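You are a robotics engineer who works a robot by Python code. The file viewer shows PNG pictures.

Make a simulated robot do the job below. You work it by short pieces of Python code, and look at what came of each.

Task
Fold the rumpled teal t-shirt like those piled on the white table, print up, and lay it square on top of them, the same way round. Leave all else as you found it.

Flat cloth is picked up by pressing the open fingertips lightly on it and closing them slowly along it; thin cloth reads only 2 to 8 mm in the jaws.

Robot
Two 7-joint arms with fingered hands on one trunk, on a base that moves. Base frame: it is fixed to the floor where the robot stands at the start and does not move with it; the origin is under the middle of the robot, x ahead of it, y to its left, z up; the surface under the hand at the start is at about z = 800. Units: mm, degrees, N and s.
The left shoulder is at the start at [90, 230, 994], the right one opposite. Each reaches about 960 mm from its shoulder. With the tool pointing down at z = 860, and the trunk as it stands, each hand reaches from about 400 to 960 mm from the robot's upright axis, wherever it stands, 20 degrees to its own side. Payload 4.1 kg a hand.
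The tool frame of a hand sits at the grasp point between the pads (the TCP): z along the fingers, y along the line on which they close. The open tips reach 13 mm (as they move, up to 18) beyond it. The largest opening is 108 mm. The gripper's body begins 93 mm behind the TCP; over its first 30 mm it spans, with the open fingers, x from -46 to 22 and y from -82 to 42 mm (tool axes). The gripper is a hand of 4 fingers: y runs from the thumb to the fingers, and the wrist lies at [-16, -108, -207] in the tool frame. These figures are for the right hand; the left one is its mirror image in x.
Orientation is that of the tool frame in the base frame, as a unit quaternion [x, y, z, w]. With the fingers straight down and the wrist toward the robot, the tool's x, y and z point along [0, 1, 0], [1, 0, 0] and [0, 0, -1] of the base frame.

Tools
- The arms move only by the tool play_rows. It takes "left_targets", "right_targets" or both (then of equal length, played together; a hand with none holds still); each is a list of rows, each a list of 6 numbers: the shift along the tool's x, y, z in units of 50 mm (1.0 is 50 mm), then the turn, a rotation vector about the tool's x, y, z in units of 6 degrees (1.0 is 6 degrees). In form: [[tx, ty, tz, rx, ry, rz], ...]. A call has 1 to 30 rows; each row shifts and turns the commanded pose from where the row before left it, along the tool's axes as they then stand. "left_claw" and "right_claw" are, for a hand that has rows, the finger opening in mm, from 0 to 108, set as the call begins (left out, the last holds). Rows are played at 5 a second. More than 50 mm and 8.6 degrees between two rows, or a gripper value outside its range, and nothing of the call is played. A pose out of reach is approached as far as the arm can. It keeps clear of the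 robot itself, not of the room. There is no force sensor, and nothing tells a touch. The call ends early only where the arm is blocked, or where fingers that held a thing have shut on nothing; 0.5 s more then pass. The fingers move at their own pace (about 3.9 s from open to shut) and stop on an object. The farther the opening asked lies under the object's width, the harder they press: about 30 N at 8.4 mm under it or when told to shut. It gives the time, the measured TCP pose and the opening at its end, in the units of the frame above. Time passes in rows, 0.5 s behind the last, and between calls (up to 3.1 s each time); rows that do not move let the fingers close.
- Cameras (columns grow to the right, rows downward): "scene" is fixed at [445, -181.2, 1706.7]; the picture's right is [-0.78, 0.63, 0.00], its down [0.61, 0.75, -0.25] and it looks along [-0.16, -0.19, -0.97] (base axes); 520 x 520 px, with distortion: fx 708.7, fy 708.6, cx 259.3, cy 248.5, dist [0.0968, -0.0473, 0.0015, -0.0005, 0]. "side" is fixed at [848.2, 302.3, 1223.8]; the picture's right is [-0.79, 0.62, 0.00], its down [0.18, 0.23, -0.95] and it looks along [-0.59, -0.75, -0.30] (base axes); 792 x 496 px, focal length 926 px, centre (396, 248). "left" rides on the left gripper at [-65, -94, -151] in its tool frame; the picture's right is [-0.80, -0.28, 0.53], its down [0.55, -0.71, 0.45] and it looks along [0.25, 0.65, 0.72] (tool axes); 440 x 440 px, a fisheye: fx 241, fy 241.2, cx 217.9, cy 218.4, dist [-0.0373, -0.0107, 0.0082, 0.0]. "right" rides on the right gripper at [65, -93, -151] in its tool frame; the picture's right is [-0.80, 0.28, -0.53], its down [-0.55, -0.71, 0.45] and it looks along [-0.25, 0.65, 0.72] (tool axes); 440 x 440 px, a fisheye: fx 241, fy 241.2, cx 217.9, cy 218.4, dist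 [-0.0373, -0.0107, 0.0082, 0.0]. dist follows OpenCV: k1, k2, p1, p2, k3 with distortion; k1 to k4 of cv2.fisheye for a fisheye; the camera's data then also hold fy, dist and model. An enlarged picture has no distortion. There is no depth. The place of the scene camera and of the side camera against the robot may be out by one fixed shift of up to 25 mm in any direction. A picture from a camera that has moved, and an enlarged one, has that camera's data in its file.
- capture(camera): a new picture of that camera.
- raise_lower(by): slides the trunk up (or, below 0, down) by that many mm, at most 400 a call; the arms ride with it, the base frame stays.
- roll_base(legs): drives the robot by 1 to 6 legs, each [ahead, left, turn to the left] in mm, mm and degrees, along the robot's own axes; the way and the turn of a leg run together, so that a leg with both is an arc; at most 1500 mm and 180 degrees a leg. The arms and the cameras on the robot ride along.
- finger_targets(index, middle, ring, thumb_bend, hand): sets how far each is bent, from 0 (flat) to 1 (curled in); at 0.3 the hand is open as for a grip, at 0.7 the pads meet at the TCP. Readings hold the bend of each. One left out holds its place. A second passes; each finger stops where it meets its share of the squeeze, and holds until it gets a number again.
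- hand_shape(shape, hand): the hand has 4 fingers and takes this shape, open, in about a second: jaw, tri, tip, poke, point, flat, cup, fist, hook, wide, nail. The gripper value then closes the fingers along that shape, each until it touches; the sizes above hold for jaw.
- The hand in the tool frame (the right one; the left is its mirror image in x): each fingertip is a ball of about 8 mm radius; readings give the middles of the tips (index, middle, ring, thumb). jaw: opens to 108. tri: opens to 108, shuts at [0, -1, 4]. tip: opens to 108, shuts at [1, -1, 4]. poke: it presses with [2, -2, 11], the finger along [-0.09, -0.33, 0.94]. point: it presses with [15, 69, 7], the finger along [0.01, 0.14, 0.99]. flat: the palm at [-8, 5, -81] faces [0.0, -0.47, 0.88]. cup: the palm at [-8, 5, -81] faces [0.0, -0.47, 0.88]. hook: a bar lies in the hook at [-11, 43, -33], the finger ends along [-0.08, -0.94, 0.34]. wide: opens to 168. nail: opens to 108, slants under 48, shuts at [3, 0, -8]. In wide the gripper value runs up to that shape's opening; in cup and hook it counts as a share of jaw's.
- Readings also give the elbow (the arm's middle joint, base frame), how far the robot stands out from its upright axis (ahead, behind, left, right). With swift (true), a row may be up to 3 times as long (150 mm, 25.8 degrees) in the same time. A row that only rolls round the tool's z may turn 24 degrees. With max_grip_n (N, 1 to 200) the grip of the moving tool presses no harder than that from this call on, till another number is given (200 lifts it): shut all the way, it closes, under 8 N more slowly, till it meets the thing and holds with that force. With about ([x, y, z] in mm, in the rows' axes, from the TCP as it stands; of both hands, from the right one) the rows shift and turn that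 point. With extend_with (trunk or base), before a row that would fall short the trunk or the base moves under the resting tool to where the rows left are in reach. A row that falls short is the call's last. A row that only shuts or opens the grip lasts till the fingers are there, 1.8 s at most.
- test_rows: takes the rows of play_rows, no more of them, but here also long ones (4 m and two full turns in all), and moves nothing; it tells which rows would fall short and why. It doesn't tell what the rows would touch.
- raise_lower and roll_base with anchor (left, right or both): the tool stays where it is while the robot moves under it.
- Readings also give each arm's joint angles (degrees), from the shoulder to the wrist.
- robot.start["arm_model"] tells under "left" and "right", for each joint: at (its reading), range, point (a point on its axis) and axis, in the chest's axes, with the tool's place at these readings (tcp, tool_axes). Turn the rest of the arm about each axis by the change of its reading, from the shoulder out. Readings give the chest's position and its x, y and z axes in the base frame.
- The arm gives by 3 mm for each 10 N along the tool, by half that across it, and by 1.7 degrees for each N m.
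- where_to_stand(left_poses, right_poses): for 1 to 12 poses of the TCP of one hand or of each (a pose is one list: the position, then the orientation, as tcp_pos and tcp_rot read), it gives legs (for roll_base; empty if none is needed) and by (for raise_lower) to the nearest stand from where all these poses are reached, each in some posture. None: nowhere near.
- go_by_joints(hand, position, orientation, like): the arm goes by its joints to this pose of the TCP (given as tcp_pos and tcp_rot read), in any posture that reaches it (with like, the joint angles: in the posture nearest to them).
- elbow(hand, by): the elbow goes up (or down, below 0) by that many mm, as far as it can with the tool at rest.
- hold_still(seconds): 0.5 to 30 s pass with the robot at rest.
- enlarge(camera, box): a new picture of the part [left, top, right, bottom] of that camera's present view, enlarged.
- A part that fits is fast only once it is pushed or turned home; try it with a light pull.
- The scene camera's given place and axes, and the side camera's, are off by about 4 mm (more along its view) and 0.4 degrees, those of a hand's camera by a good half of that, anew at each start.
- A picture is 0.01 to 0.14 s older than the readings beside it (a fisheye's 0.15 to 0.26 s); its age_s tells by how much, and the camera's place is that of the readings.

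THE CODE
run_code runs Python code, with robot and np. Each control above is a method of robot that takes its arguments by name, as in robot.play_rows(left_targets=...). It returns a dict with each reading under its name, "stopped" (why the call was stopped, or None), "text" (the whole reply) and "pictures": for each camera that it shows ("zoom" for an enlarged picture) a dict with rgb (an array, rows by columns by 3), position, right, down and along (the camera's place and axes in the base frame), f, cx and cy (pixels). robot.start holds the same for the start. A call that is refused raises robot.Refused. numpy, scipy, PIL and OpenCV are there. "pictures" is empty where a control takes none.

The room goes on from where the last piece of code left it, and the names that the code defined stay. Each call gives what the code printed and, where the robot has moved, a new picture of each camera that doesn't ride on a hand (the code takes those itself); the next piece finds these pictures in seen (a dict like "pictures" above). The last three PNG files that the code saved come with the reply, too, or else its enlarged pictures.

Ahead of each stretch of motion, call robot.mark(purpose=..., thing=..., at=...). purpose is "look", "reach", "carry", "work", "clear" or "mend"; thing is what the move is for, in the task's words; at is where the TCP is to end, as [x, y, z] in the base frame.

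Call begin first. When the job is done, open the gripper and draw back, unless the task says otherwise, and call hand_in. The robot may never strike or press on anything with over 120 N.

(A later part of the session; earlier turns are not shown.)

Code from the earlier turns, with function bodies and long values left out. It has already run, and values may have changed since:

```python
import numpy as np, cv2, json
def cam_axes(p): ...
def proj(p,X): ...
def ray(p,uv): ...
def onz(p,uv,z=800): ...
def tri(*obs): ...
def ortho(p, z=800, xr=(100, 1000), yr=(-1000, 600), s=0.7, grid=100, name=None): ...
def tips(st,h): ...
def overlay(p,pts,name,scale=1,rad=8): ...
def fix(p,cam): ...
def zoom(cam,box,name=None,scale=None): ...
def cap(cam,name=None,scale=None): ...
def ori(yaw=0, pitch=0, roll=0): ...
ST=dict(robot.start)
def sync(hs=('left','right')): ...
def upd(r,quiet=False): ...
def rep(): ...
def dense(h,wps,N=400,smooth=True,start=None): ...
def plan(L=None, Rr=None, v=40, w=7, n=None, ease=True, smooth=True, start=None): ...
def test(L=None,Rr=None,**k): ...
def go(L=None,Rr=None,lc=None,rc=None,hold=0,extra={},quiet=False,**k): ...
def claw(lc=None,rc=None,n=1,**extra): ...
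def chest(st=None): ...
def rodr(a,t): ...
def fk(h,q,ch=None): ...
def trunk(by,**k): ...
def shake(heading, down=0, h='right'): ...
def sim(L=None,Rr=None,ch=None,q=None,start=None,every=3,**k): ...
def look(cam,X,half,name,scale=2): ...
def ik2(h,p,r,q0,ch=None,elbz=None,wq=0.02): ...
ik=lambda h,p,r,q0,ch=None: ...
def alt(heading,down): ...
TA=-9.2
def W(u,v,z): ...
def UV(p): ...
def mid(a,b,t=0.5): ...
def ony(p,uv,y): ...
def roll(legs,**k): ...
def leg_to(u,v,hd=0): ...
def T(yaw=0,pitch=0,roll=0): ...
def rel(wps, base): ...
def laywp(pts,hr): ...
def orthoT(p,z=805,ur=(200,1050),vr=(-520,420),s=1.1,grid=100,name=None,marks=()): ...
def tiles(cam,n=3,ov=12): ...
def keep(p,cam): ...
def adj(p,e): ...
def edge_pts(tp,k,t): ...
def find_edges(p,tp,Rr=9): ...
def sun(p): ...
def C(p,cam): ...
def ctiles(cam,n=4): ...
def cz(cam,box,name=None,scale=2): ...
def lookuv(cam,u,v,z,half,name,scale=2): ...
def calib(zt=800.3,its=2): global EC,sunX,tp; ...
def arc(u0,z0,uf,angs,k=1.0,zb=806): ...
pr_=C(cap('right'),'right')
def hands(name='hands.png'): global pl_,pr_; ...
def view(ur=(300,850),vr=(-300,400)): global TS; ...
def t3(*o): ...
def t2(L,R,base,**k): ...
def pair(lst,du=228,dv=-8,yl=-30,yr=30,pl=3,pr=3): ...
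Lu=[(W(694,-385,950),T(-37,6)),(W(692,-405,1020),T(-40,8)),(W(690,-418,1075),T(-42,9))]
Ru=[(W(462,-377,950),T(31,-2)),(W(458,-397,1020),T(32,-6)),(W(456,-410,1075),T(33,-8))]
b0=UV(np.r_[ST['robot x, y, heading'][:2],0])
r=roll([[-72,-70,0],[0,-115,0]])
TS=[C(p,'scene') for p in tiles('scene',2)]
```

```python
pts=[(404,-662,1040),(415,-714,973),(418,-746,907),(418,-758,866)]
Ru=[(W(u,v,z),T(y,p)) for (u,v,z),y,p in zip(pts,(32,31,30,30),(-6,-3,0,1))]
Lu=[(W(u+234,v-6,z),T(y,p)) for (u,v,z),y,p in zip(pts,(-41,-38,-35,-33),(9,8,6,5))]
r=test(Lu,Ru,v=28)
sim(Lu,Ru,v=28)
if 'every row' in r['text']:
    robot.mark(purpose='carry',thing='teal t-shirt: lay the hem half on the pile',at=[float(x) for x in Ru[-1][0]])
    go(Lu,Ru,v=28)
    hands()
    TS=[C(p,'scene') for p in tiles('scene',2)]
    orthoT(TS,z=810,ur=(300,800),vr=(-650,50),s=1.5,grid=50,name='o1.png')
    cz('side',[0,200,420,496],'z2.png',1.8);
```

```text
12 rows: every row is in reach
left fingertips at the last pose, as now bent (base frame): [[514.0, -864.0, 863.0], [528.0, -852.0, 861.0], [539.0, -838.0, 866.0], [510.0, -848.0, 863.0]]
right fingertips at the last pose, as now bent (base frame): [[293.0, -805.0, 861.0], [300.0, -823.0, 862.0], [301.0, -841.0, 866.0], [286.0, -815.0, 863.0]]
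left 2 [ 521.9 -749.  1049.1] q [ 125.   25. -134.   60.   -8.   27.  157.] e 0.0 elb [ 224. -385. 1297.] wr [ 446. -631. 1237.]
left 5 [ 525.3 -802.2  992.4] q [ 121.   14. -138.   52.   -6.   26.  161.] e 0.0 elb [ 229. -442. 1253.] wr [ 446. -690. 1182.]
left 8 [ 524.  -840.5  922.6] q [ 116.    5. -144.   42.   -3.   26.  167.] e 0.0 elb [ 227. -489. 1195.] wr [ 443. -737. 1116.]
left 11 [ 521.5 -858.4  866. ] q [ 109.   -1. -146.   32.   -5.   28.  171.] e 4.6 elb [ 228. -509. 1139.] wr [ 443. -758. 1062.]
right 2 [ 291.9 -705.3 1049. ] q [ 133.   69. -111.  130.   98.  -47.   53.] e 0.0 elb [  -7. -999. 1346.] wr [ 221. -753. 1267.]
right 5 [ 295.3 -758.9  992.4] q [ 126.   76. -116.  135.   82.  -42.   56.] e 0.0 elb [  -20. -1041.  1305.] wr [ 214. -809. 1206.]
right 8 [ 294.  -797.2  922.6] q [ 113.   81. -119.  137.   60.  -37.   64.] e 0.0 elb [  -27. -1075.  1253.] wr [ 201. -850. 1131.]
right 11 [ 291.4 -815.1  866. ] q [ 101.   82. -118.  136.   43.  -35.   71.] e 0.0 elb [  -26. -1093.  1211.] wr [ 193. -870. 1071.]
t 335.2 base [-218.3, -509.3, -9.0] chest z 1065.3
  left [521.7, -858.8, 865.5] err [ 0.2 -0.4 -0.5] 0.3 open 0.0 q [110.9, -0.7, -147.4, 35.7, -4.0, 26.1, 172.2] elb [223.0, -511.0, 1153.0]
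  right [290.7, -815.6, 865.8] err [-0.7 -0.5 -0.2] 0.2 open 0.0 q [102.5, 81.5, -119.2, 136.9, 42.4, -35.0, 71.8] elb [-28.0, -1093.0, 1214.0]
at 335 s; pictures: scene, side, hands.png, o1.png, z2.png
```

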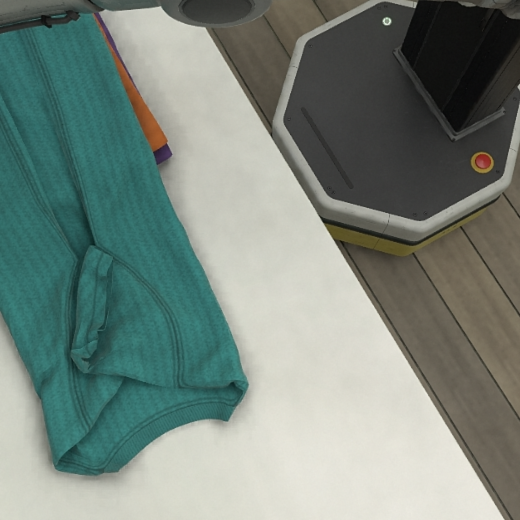

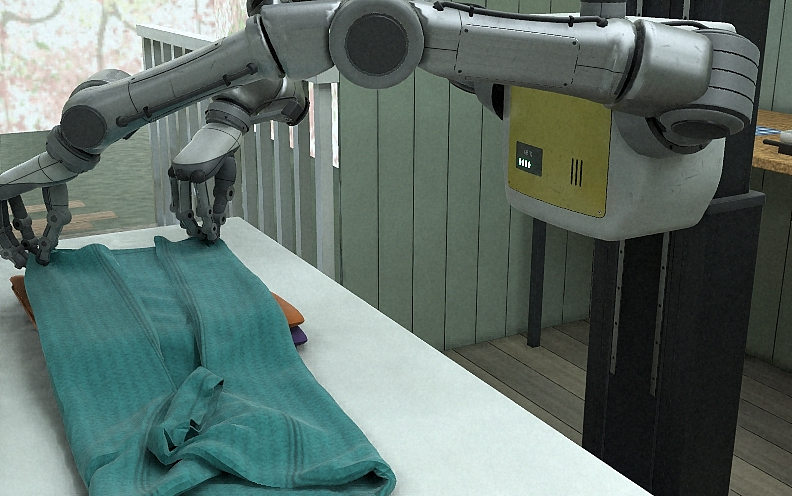

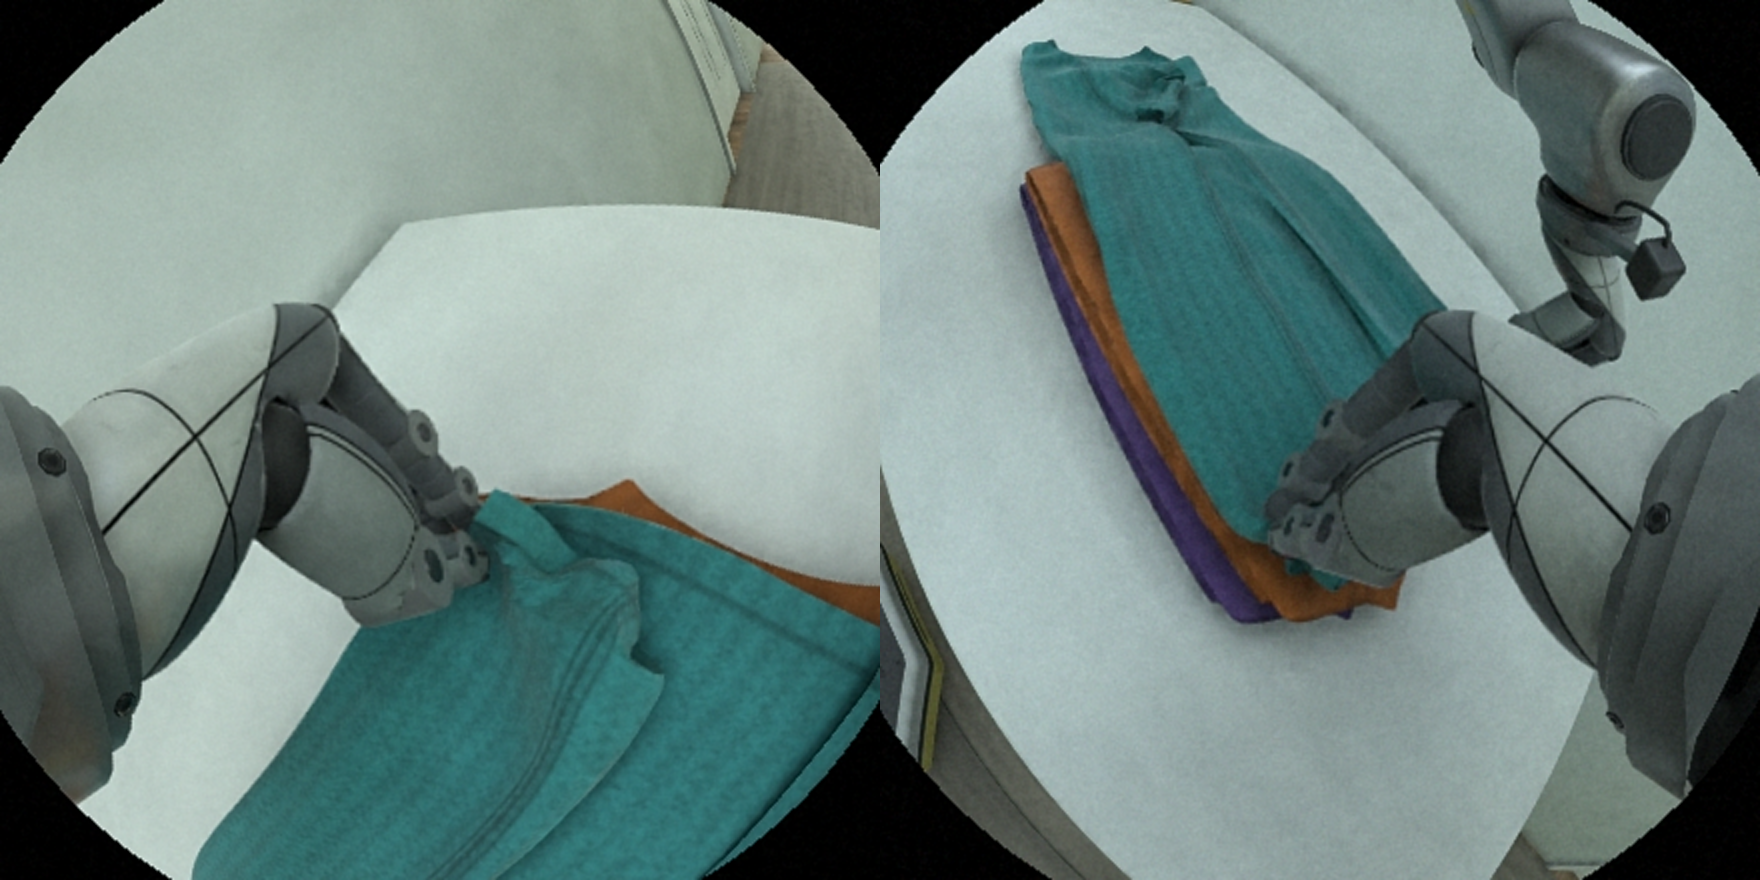

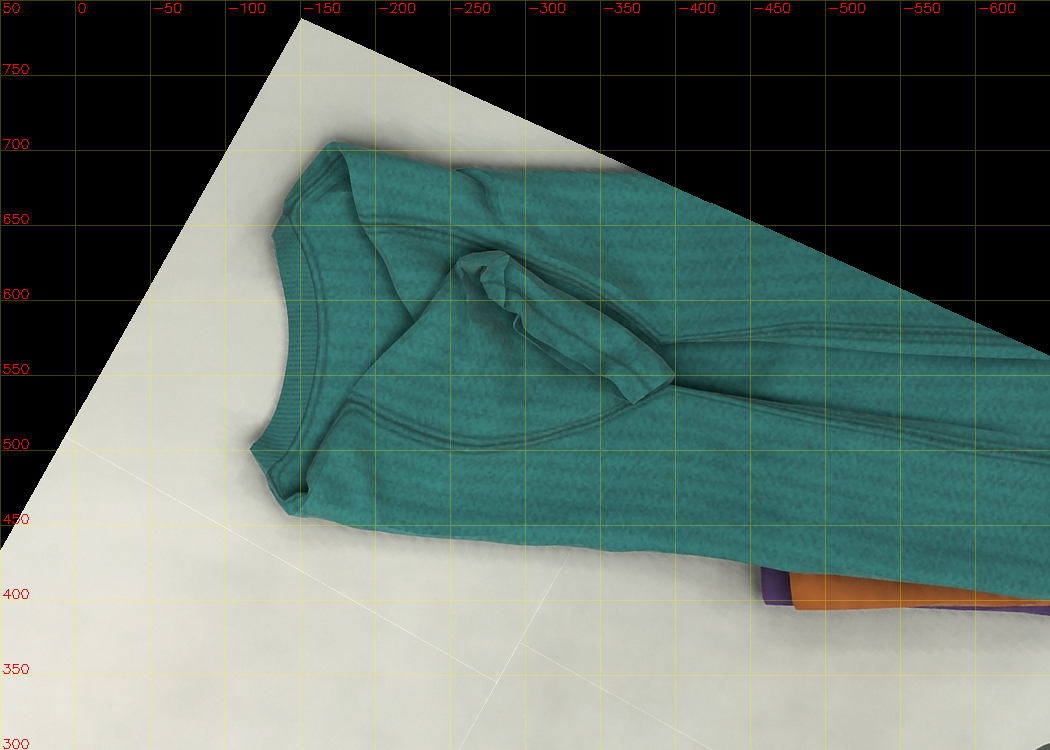

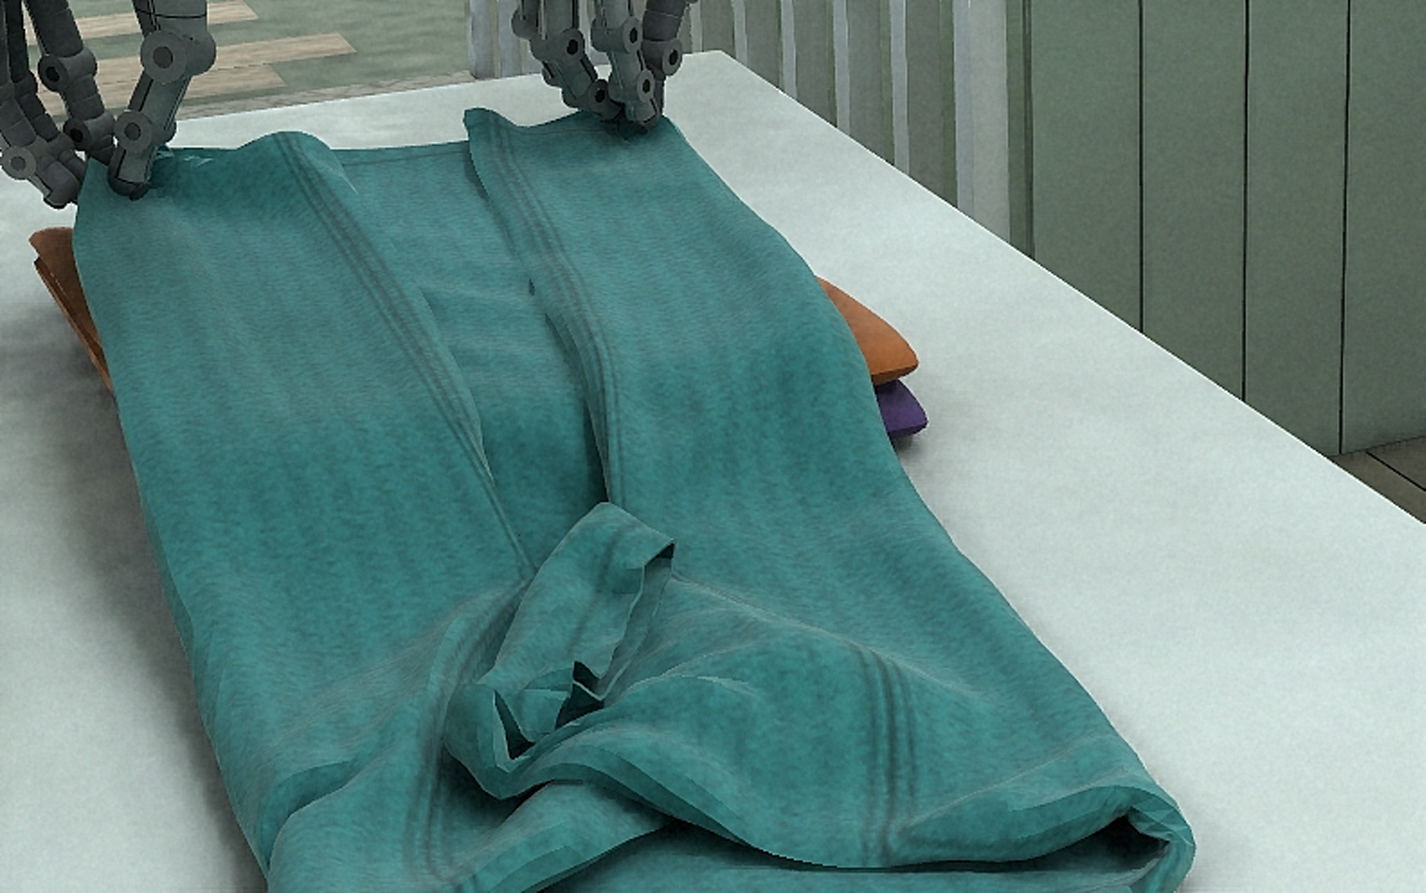

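```python
Ld=[(W(656,-763,857),T(-38,9))]; Rd=[(W(421,-760,856),T(30,0))]
Lu=[(W(655,-760,890),T(-41,9)),(W(655,-720,945),T(-50,8))]; Ru=[(W(420,-760,890),T(32,0)),(W(420,-725,945),T(42,0))]
r=test(Ld+Lu,Rd+Ru,v=15)
if 'every row' in r['text']:
    go(Ld,Rd,n=2,ease=False,quiet=True)
    robot.mark(purpose='clear',thing='teal t-shirt: let go of the hem',at=[float(x) for x in Ru[-1][0]])
    claw(lc=36,rc=36,n=6)
    go(Lu,Ru,v=30)
    hands()
    TS=[C(p,'scene') for p in tiles('scene',2)]
    orthoT(TS,z=812,ur=(300,800),vr=(-650,50),s=1.5,grid=50,name='o1.png')
    cz('side',[0,200,420,496],'z2.png',1.8);
```

```text
10 rows: every row is in reach
left fingertips at the last pose, as now bent (base frame): [[523.0, -818.0, 942.0], [539.0, -811.0, 940.0], [554.0, -801.0, 945.0], [523.0, -802.0, 941.0]]
right fingertips at the last pose, as now bent (base frame): [[298.0, -772.0, 940.0], [308.0, -789.0, 941.0], [313.0, -806.0, 945.0], [293.0, -783.0, 942.0]]
t 339.5 base [-218.3, -509.3, -9.0] chest z 1065.2
  left [525.3, -858.4, 858.5] err [-0.3 -0.3  1.5] 0.3 open 37.1 q [108.5, 2.6, -140.5, 39.4, -5.9, 19.8, 163.5] elb [236.0, -492.0, 1148.0]
  right [293.7, -818.1, 856.5] err [-0.4 -0.6  0.5] 0.5 open 37.6 q [101.4, 80.7, -119.3, 135.6, 42.5, -34.3, 71.4] elb [-23.0, -1092.0, 1210.0]
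t 341.5 base [-218.3, -509.3, -9.0] chest z 1066.0
  left [531.7, -815.8, 945.4] err [ 0.2 -0.3  0.4] 0.4 open 35.3 q [111.1, 13.6, -128.9, 43.4, -7.1, 30.1, 145.8] elb [252.0, -438.0, 1193.0]
  right [298.3, -782.4, 944.6] err [-0.4  0.4 -0.4] 0.1 open 36.5 q [120.6, 78.9, -122.3, 135.2, 73.5, -29.7, 46.5] elb [-30.0, -1063.0, 1280.0]
at 342 s; pictures: scene, side, hands.png, o1.png, z2.png
```

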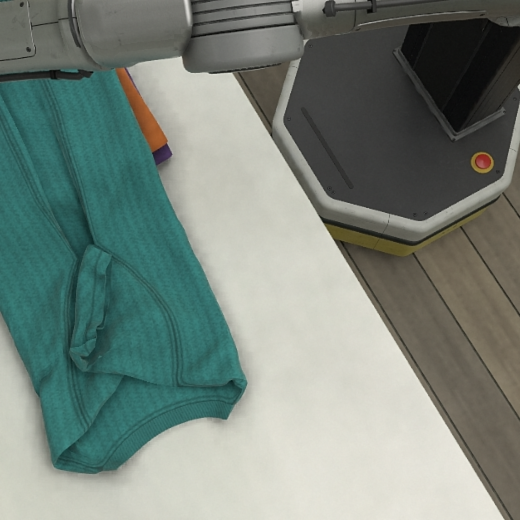

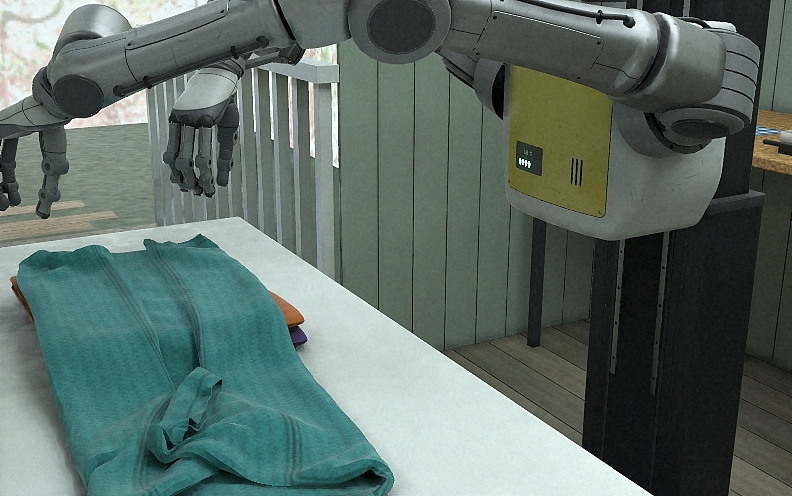

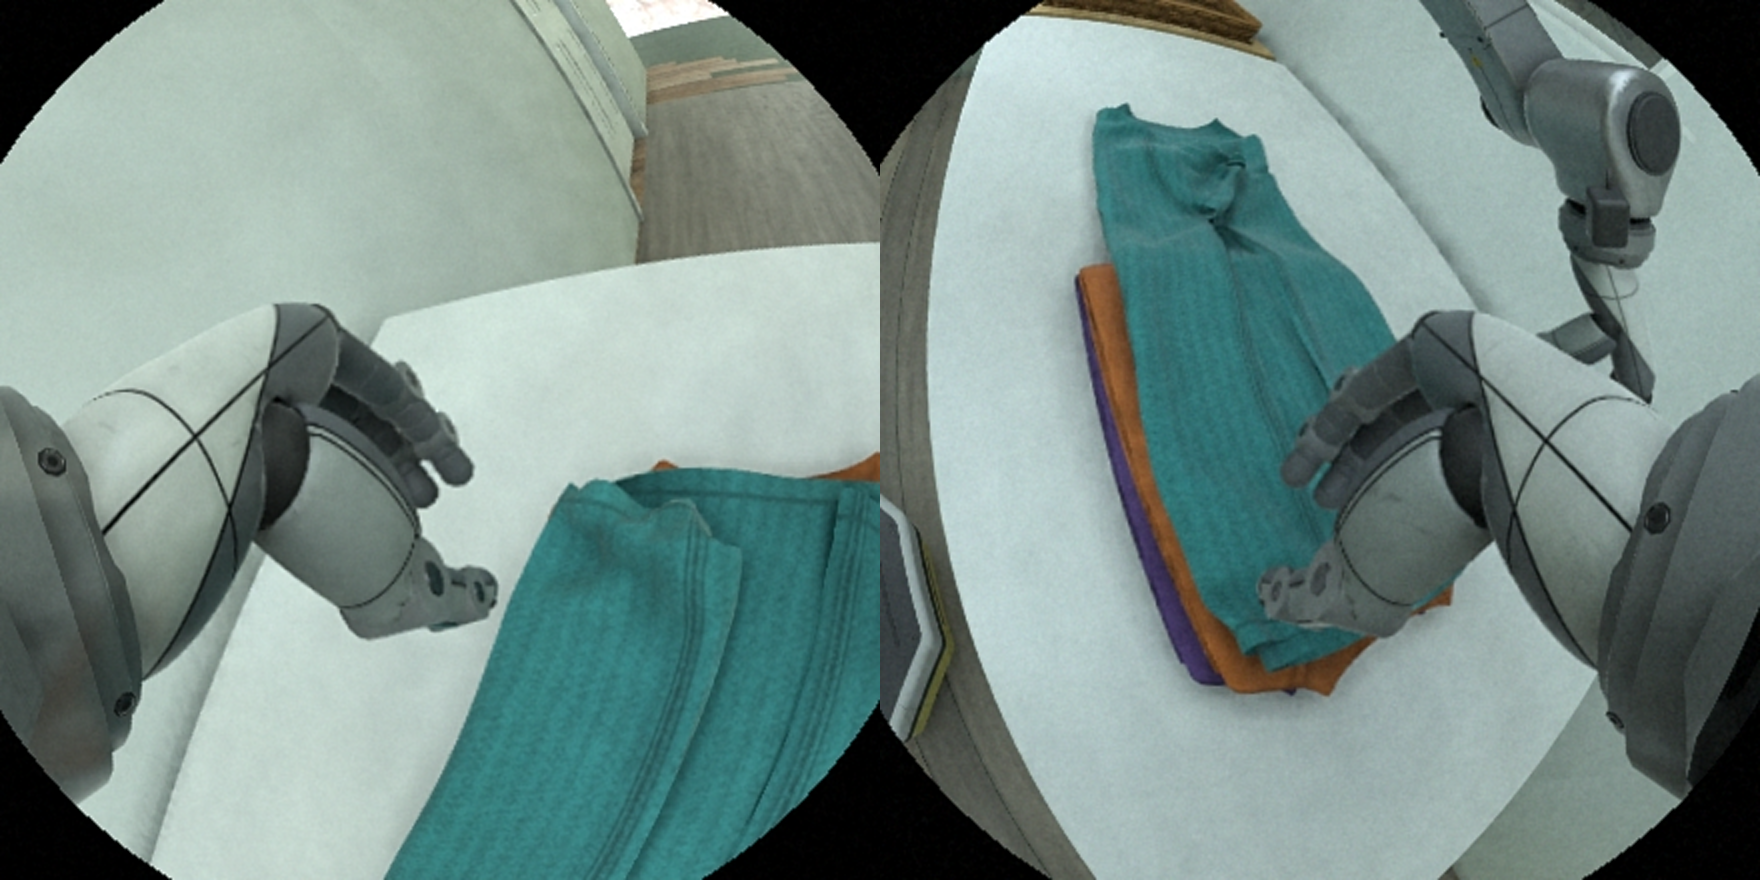

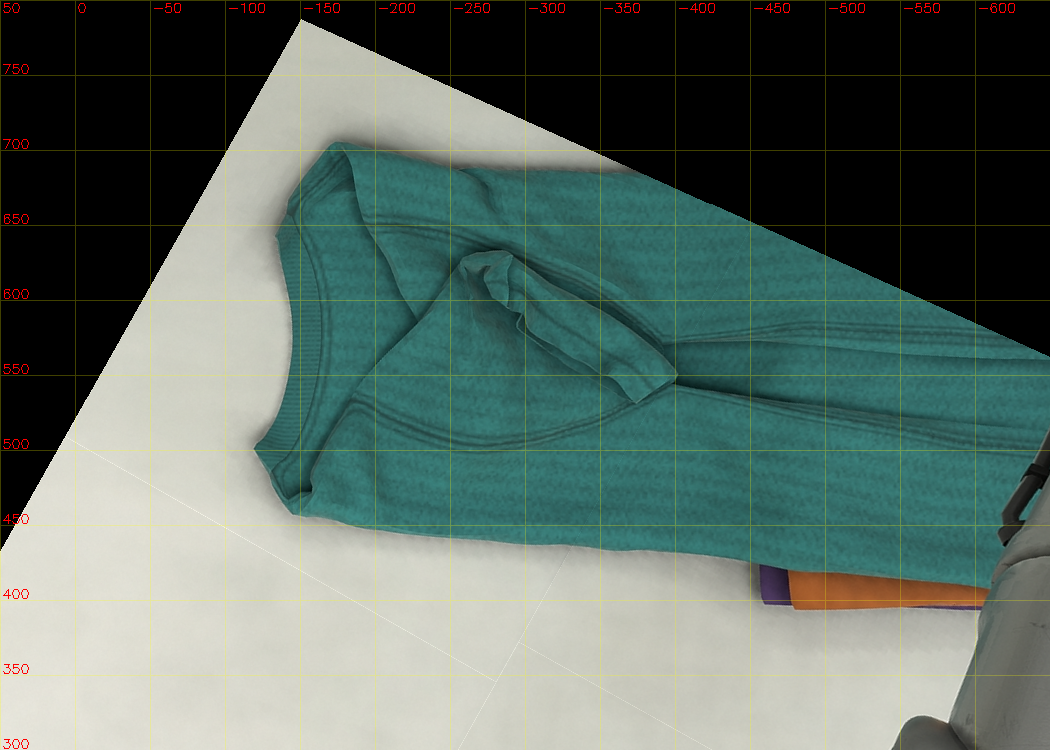

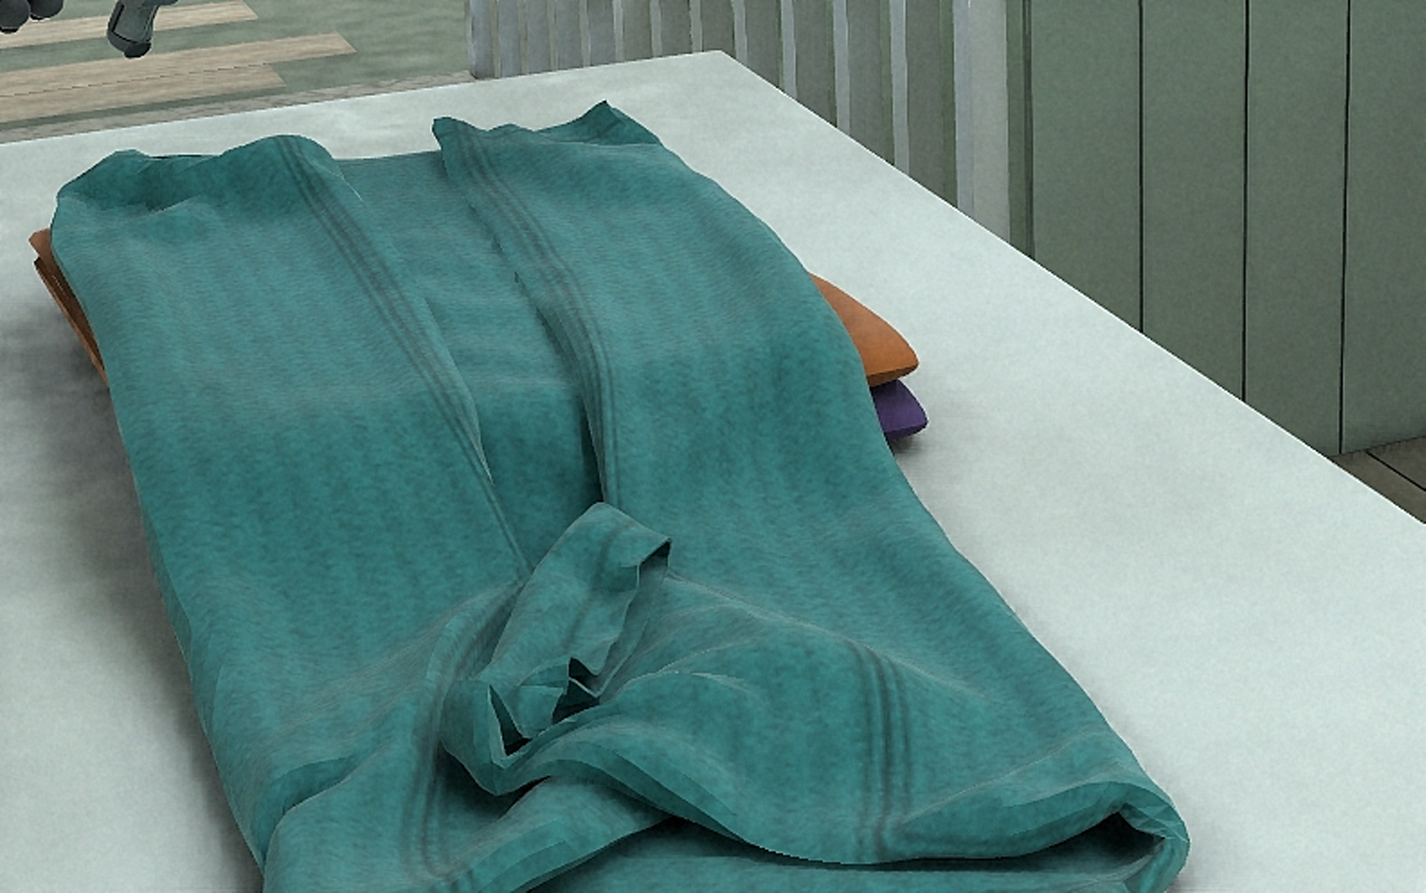

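```python
s1=lookuv('scene',480,-160,815,50,'z1.png',1.6)
s2=lookuv('scene',680,-175,815,50,'z2.png',1.6)
s3=cz('side',[60,376,420,496],'z3.png',2)
def path2(opt,ya,base1,base2,pitch_end=20):
    # near and far pinch: (u,v,z)
    N=[(466,-158,870),(466,-158,812),(460,-200,886),(445,-275,983),(432,-350,1100)]
    F=[(696,-180,870),(696,-180,812),(690,-220,886),(675,-290,983),(664,-360,1100)]
    N2=[(420,-600,1100),(420,-655,1033),(420,-729,936),(420,-770,875)]
    F2=[(u+238,v+8,z) for u,v,z in N2]
    Lp,Rp,Lp2,Rp2=(F,N,F2,N2) if opt=='A' else (N,F,N2,F2)
    L1=[(W(*p),T(-ya,0)) for p in Lp]; R1=[(W(*p),T(ya,0)) for p in Rp]
    pe=np.linspace(0,pitch_end,4)
    L2=[(W(*p),T(-ya,-q)) for p,q in zip(Lp2,pe)]; R2=[(W(*p),T(ya,q)) for p,q in zip(Rp2,pe)]
    return rel(L1,base1)+rel(L2,base2), rel(R1,base1)+rel(R2,base2)
import io,contextlib
def tq(L,R,**k):
    with contextlib.redirect_stdout(io.StringIO()):
        try: t=test(L,R,**k)['text']
        except Exception as e: t='EXC '+str(e)
    return t.split('\nleft fingertips')[0].split('\nright fingertips')[0][:330]
for opt in 'AB':
    for ya in (60,75):
        for b1,b2 in [((-100,-300,0),(-130,-580,0)),((-70,-300,0),(-100,-600,0))]:
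            L,R=path2(opt,ya,b1,b2)
            print(opt,ya,b1,b2,tq(L,R))
```

```text
scene [230.1 382.9]
scene [ 77.8 457.3]
A 60 (-100, -300, 0) (-130, -580, 0) left hand would fall short: row 25, 26, 27, 28, 29, 30 (row 25: joint 3 at its end (1 is at the shoulder); short by 11.0 mm and 1.0 degrees; no clear posture reaches the last pose from here; it does with the base 141.0 mm ahead and -141.0 to the left; with extend_with the robot looks for a place from which the rows are in reach)
A 60 (-70, -300, 0) (-100, -600, 0) left hand would fall short: row 28, 29, 30 (row 28: joint 3 at its end (1 is at the shoulder); short by 26.0 mm and 2.0 degrees; no clear posture reaches the last pose from here; it does with the base 100.0 mm ahead and 0.0 to the left; it does with the tool turned by [-13.0, -26.0, -7.0] degrees about the base axes; with extend
A 75 (-100, -300, 0) (-130, -580, 0) left hand would fall short: row 22, 23, 24, 25, 26, 27, 28, 29, 30 (row 22: joint 3 at its end (1 is at the shoulder); short by 11.0 mm and 0.0 degrees; no clear posture reaches the last pose from here; it does with the base 200.0 mm ahead and 0.0 to the left; with extend_with the robot looks for a place from which the rows are 
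A 75 (-70, -300, 0) (-100, -600, 0) left hand would fall short: row 28, 29, 30 (row 28: joint 3 at its end (1 is at the shoulder); short by 62.0 mm and 4.0 degrees; no clear posture reaches the last pose from here; it does with the base 100.0 mm ahead and 0.0 to the left; it does with the tool turned by [-19.0, -22.0, -7.0] degrees about the base axes; with extend
B 60 (-100, -300, 0) (-130, -580, 0) every row is in reach
B 60 (-70, -300, 0) (-100, -600, 0) every row is in reach
B 75 (-100, -300, 0) (-130, -580, 0) right hand would fall short: row 11, 12, 13 (row 11: the arm is stretched; short by 7.0 mm and 2.0 degrees; another posture of the arm reaches the last pose; with extend_with the robot looks for a place from which the rows are in reach)
B 75 (-70, -300, 0) (-100, -600, 0) every row is in reach
at 342 s; pictures: scene, side, z1.png, z2.png, z3.png
```

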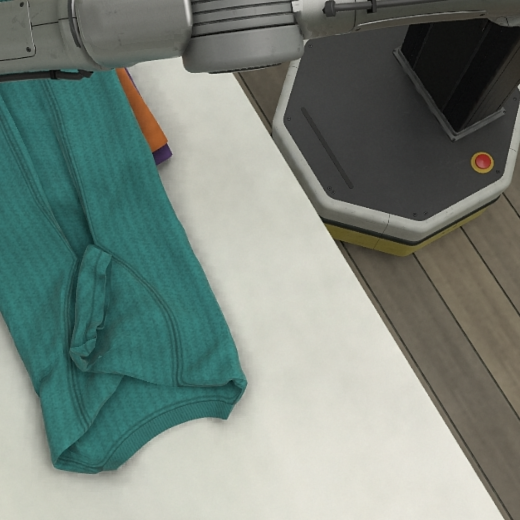

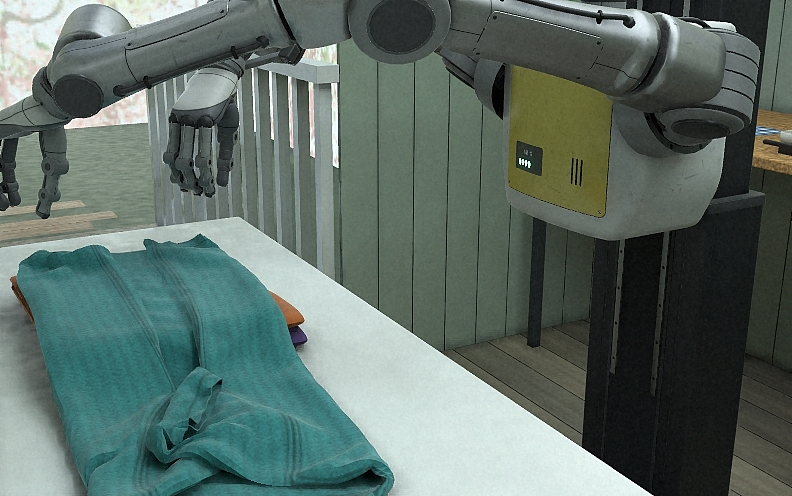

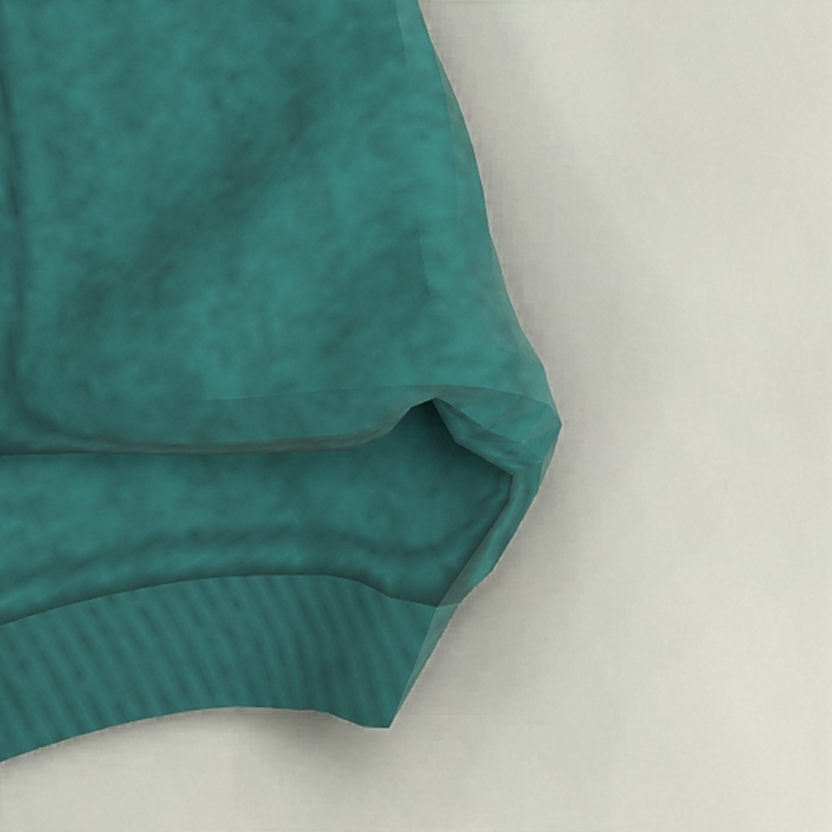

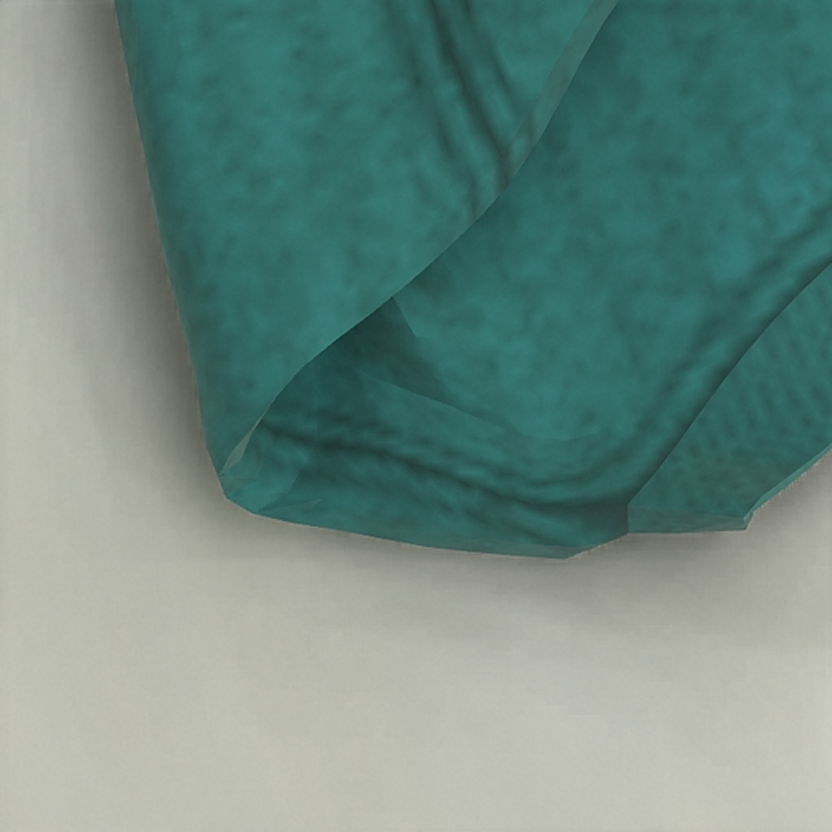

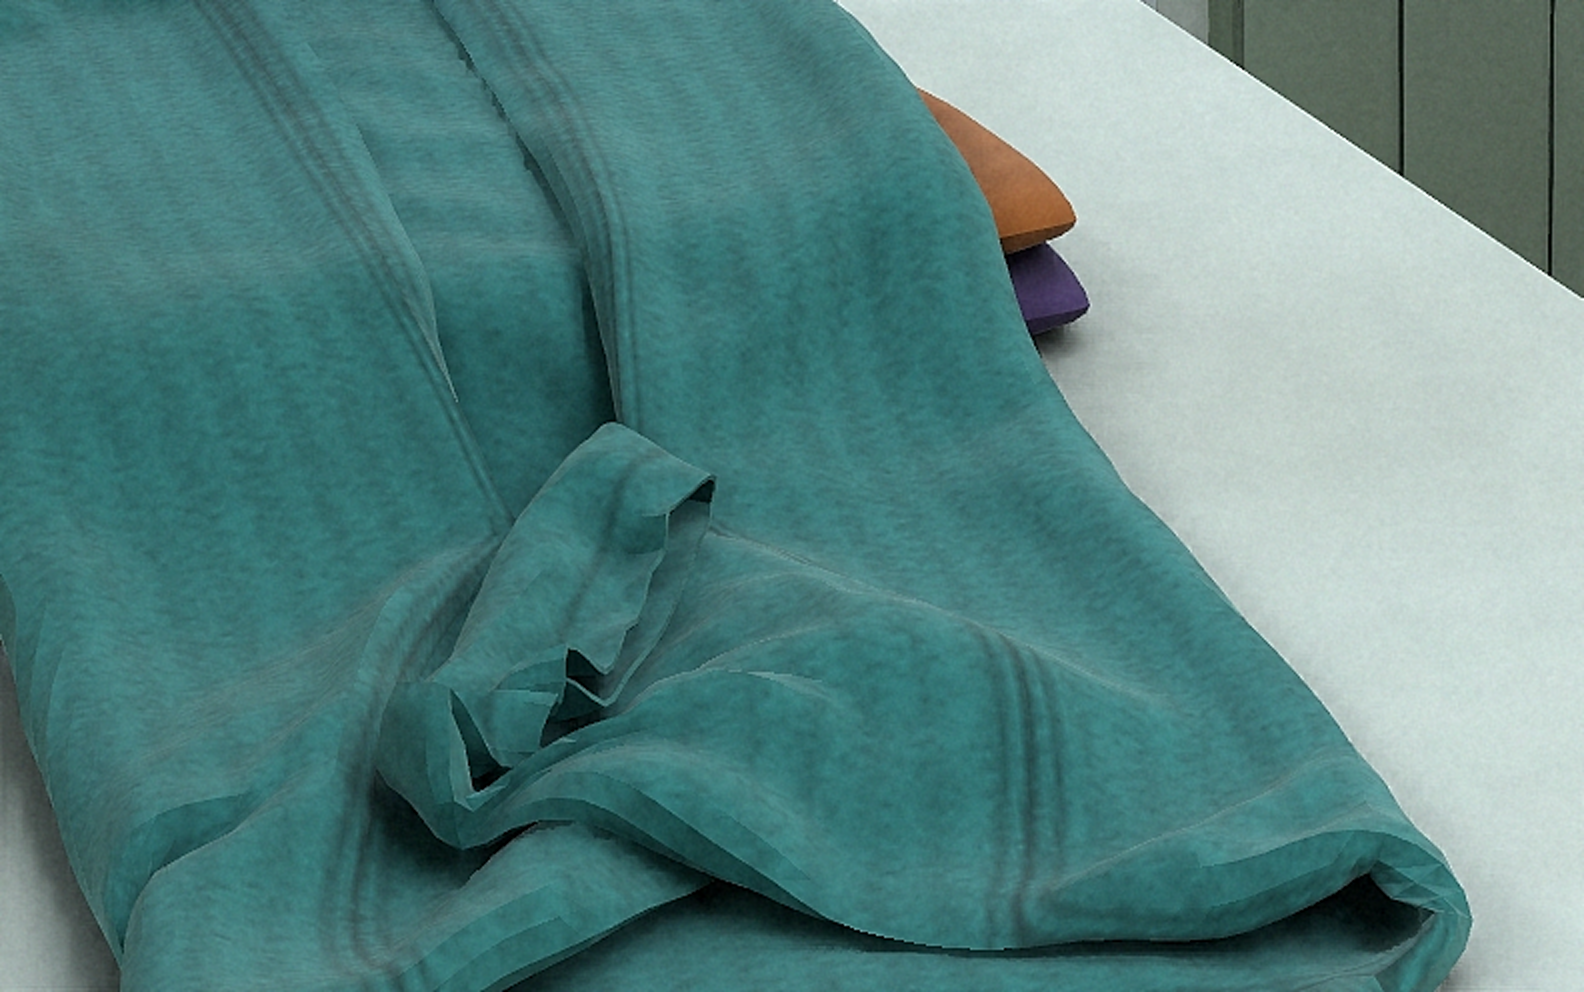

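```python
s4=lookuv('scene',585,-320,830,75,'z1.png',1.6)
print('near corner',t3((s1,(562,425)),(s3,(1468,915))))
print('near flap lip',t3((s1,(435,400)),(s3,(1368,876))))
for z in (808,815,822):
    print(z,'near corner',UV(onz(s1,(562,425),z)).round(),'neck',UV(onz(s1,(390,727),z)).round(),'far corner',UV(onz(s2,(228,497),z)).round(),'neck',UV(onz(s2,(747,528),z)).round())
```

```text
scene [ 93.7 311.6]
near corner (array([ 458.5, -144.8,  815.7]), array([1.4, 1.4]))
near flap lip (array([ 473.5, -156.9,  822. ]), array([1.6, 1.6]))
808 near corner [ 457. -145.  808.] neck [ 501. -119.  808.] far corner [ 707. -173.  808.] neck [ 643. -133.  808.]
815 near corner [ 457. -144.  815.] neck [ 501. -118.  815.] far corner [ 705. -173.  815.] neck [ 642. -132.  815.]
822 near corner [ 457. -144.  822.] neck [ 501. -118.  822.] far corner [ 703. -172.  822.] neck [ 641. -132.  822.]
at 342 s; pictures: z1.png
```

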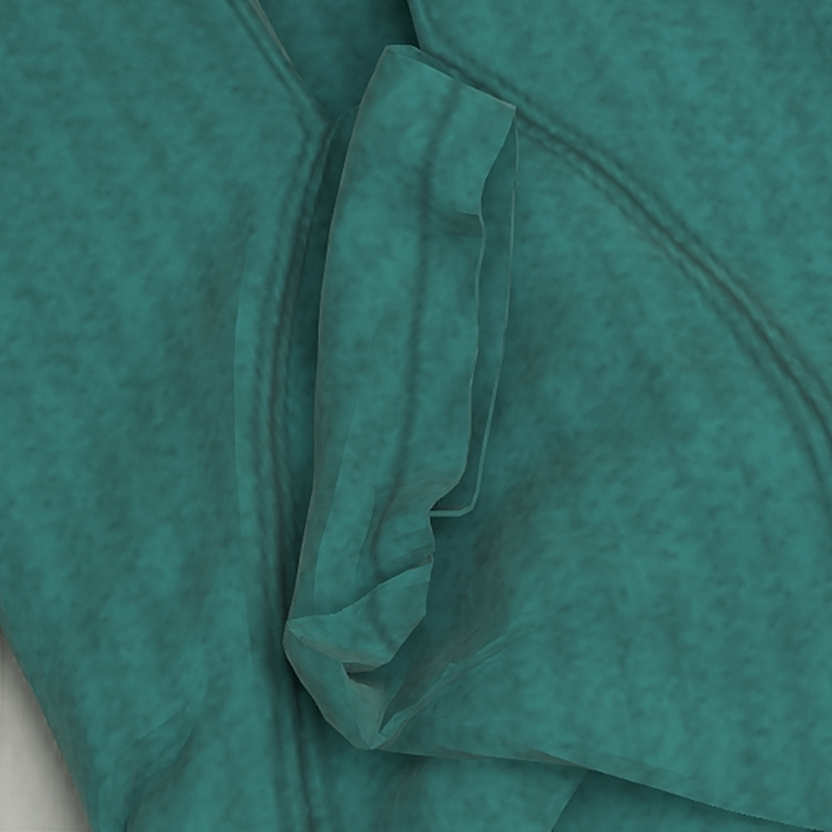

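```python
print('cuff corner',t3((s4,(515,107)),(s3,(714,477))))
print('cuff back',t3((s4,(388,46)),(s3,(610,423))))
print('cuff lip',t3((s4,(482,214)),(s3,(667,517))))
print('cuff low lip',t3((s4,(472,512)),(s3,(607,703))))
print('tip',t3((s4,(288,625)),(s3,(447,686))))
print('tip2',t3((s4,(370,748)),(s3,(470,810))))
print('cross',t3((s4,(590,770)),(s3,(712,880))))
```

```text
cuff corner (array([ 531.3, -368.1,  830.7]), array([1.1, 1.1]))
cuff back (array([ 548.6, -392.2,  838.3]), array([0., 0.]))
cuff lip (array([ 548.7, -348.6,  833. ]), array([1., 1.]))
cuff low lip (array([ 581.6, -290.8,  823.1]), array([0.6, 0.6]))
tip (array([ 620.8, -282.2,  841.9]), array([4.3, 4.3]))
tip2 (array([ 622.1, -253.1,  828.6]), array([1.1, 1.1]))
cross (array([ 583.4, -226.8,  816. ]), array([1.4, 1.4]))
at 342 s; pictures: none, as the robot has not moved
```

```python
robot.mark(purpose='reach',thing='teal t-shirt: both shoulder corners',at=[float(x) for x in W(468,-152,812)])
r=roll([leg_to(-75,-295,0)])
print(r.get('stopped'),UV(np.array(ST['left_tcp_pos'])),UV(np.array(ST['right_tcp_pos'])))
Lw=[(W(655,-290,945),T(-48,5)),(W(535,-150,925),T(-55,2)),(W(468,-150,865),T(-62,0))]
Rw=[(W(515,-480,945),T(42,0)),(W(640,-340,925),T(50,0)),(W(691,-180,865),T(60,-2))]
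r=test(Lw,Rw,v=42)
sim(Lw,Rw,v=42)
```

```text
t 343.7 base [-120.2, -284.0, -9.2] chest z 1066.0
  left [630.4, -589.8, 944.7] err [0. 0. 0.] 0.0 open 35.3 q [110.9, 13.6, -128.7, 43.2, -6.9, 30.2, 145.6] elb [352.0, -211.0, 1192.0]
  right [396.9, -555.5, 944.5] err [0. 0. 0.] 0.0 open 36.5 q [120.6, 78.8, -122.3, 135.2, 73.5, -29.7, 46.5] elb [68.0, -836.0, 1280.0]
None [ 716.6 -481.4  944.7] [ 480.6 -484.9  944.5]
16 rows: every row is in reach
left fingertips at the last pose, as now bent (base frame): [[437.0, -249.0, 861.0], [455.0, -244.0, 861.0], [471.0, -238.0, 865.0], [431.0, -197.0, 862.0]]
right fingertips at the last pose, as now bent (base frame): [[662.0, -264.0, 861.0], [677.0, -276.0, 860.0], [692.0, -287.0, 865.0], [638.0, -311.0, 864.0]]
left 2 [ 623.1 -498.6  944.9] q [ 113.   27. -128.   62.  -12.   24.  145.] e 0.0 elb [ 362. -130. 1234.] wr [ 568. -378. 1138.]
left 5 [ 599.1 -386.7  945. ] q [ 116.   43. -130.   81.  -17.   19.  144.] e 0.0 elb [ 348.  -32. 1271.] wr [ 545. -272. 1142.]
left 8 [ 540.  -267.9  935.2] q [ 118.   60. -132.   98.  -25.   19.  137.] e 0.0 elb [ 308.   81. 1281.] wr [ 498. -155. 1136.]
left 11 [ 483.  -228.6  913.5] q [ 119.   67. -134.  108.  -30.   18.  135.] e 0.0 elb [ 284.  122. 1280.] wr [ 452. -118. 1118.]
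left 14 [ 442.9 -223.   872. ] q [ 115.   68. -136.  114.  -34.   14.  132.] e 0.0 elb [ 289.  128. 1265.] wr [ 422. -115. 1079.]
left 15 [ 438.  -222.9  865. ] q [ 115.   68. -136.  114.  -35.   13.  132.] e 0.0 elb [ 290.  128. 1263.] wr [ 418. -115. 1072.]
right 2 [ 404.9 -556.   944.9] q [ 120.   78. -122.  133.   75.  -29.   45.] e 0.0 elb [  77. -832. 1281.] wr [ 323. -628. 1152.]
right 5 [ 433.1 -556.   945. ] q [ 120.   74. -122.  128.   80.  -27.   40.] e 0.0 elb [  97. -819. 1284.] wr [ 351. -629. 1152.]
right 8 [ 524.8 -491.7  935.2] q [ 115.   58. -115.  110.   95.  -26.   28.] e 0.0 elb [ 189. -752. 1275.] wr [ 449. -571. 1142.]
right 11 [ 604.  -399.4  913.5] q [ 107.   40. -104.   88.  106.  -32.   13.] e 0.0 elb [ 267. -670. 1223.] wr [ 538. -484. 1122.]
right 14 [ 649.  -302.8  872. ] q [100.  22. -95.  64. 111. -41.  -2.] e 0.0 elb [ 312. -571. 1154.] wr [ 596. -391. 1082.]
right 15 [ 653.3 -288.2  865. ] q [100.  19. -94.  60. 112. -42.  -4.] e 0.0 elb [ 315. -553. 1143.] wr [ 602. -377. 1076.]
at 344 s; pictures: scene, side
```

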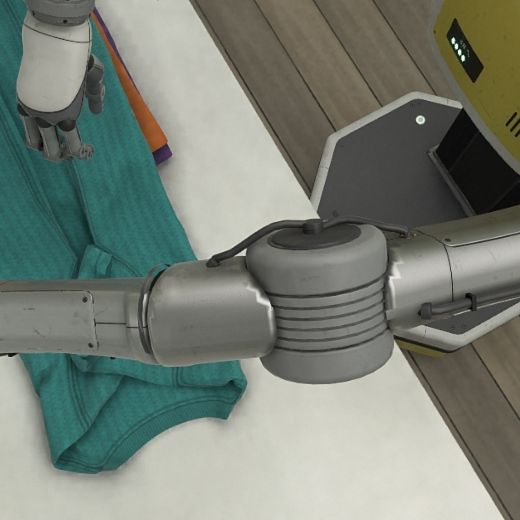

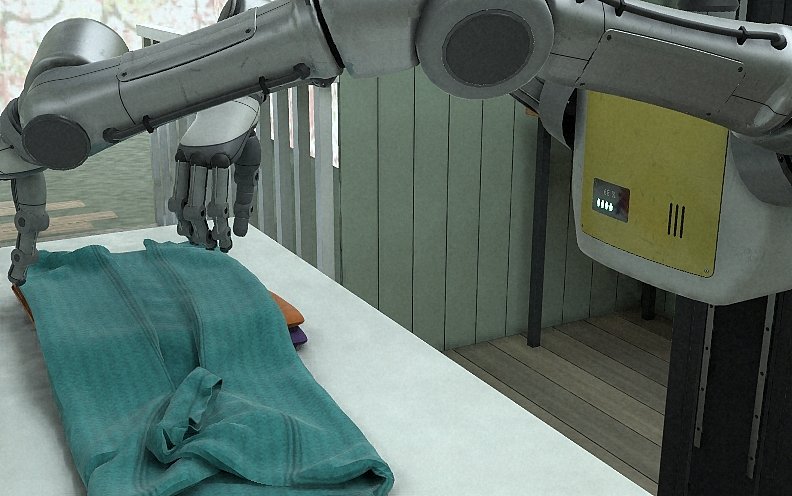

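```python
Ld=[(W(468,-152,811),T(-62,0))]; Rd=[(W(691,-178,810.5),T(60,-2.5))]
L1=[(W(466,-188,880),T(-64,0)),(W(458,-268,985),T(-66,-2)),(W(450,-345,1100),T(-68,-4))]
R1=[(W(688,-216,880),T(62,0)),(W(681,-290,980),T(64,3)),(W(674,-360,1090),T(66,6))]
b1=UV(np.r_[ST['robot x, y, heading'][:2],0]); print(b1)
for b2 in [(b1[0]-45,b1[1]-255,0),(b1[0]-45,b1[1]-280,0)]:
  for pe in (15,25):
    L2=[(W(415,-655,1033),T(-70,-8)),(W(424,-725,940),T(-72,-pe*.7)),(W(427,-762,878),T(-74,-pe))]
    R2=[(W(639,-655,1025),T(68,10)),(W(648,-720,936),T(71,pe*.7)),(W(651,-755,878),T(74,pe))]
    print(b2,pe,tq(Lw+Ld+L1+rel(L2,b2),Rw+Rd+R1+rel(R2,b2),v=42))
```

```text
[ -73.2 -299.6    0. ]
(np.float64(-118.24752175729205), np.float64(-554.5644180412871), 0) 15 every row is in reach
(np.float64(-118.24752175729205), np.float64(-554.5644180412871), 0) 25 every row is in reach
(np.float64(-118.24752175729205), np.float64(-579.5644180412871), 0) 15 every row is in reach
(np.float64(-118.24752175729205), np.float64(-579.5644180412871), 0) 25 every row is in reach
at 344 s; pictures: scene, side
```

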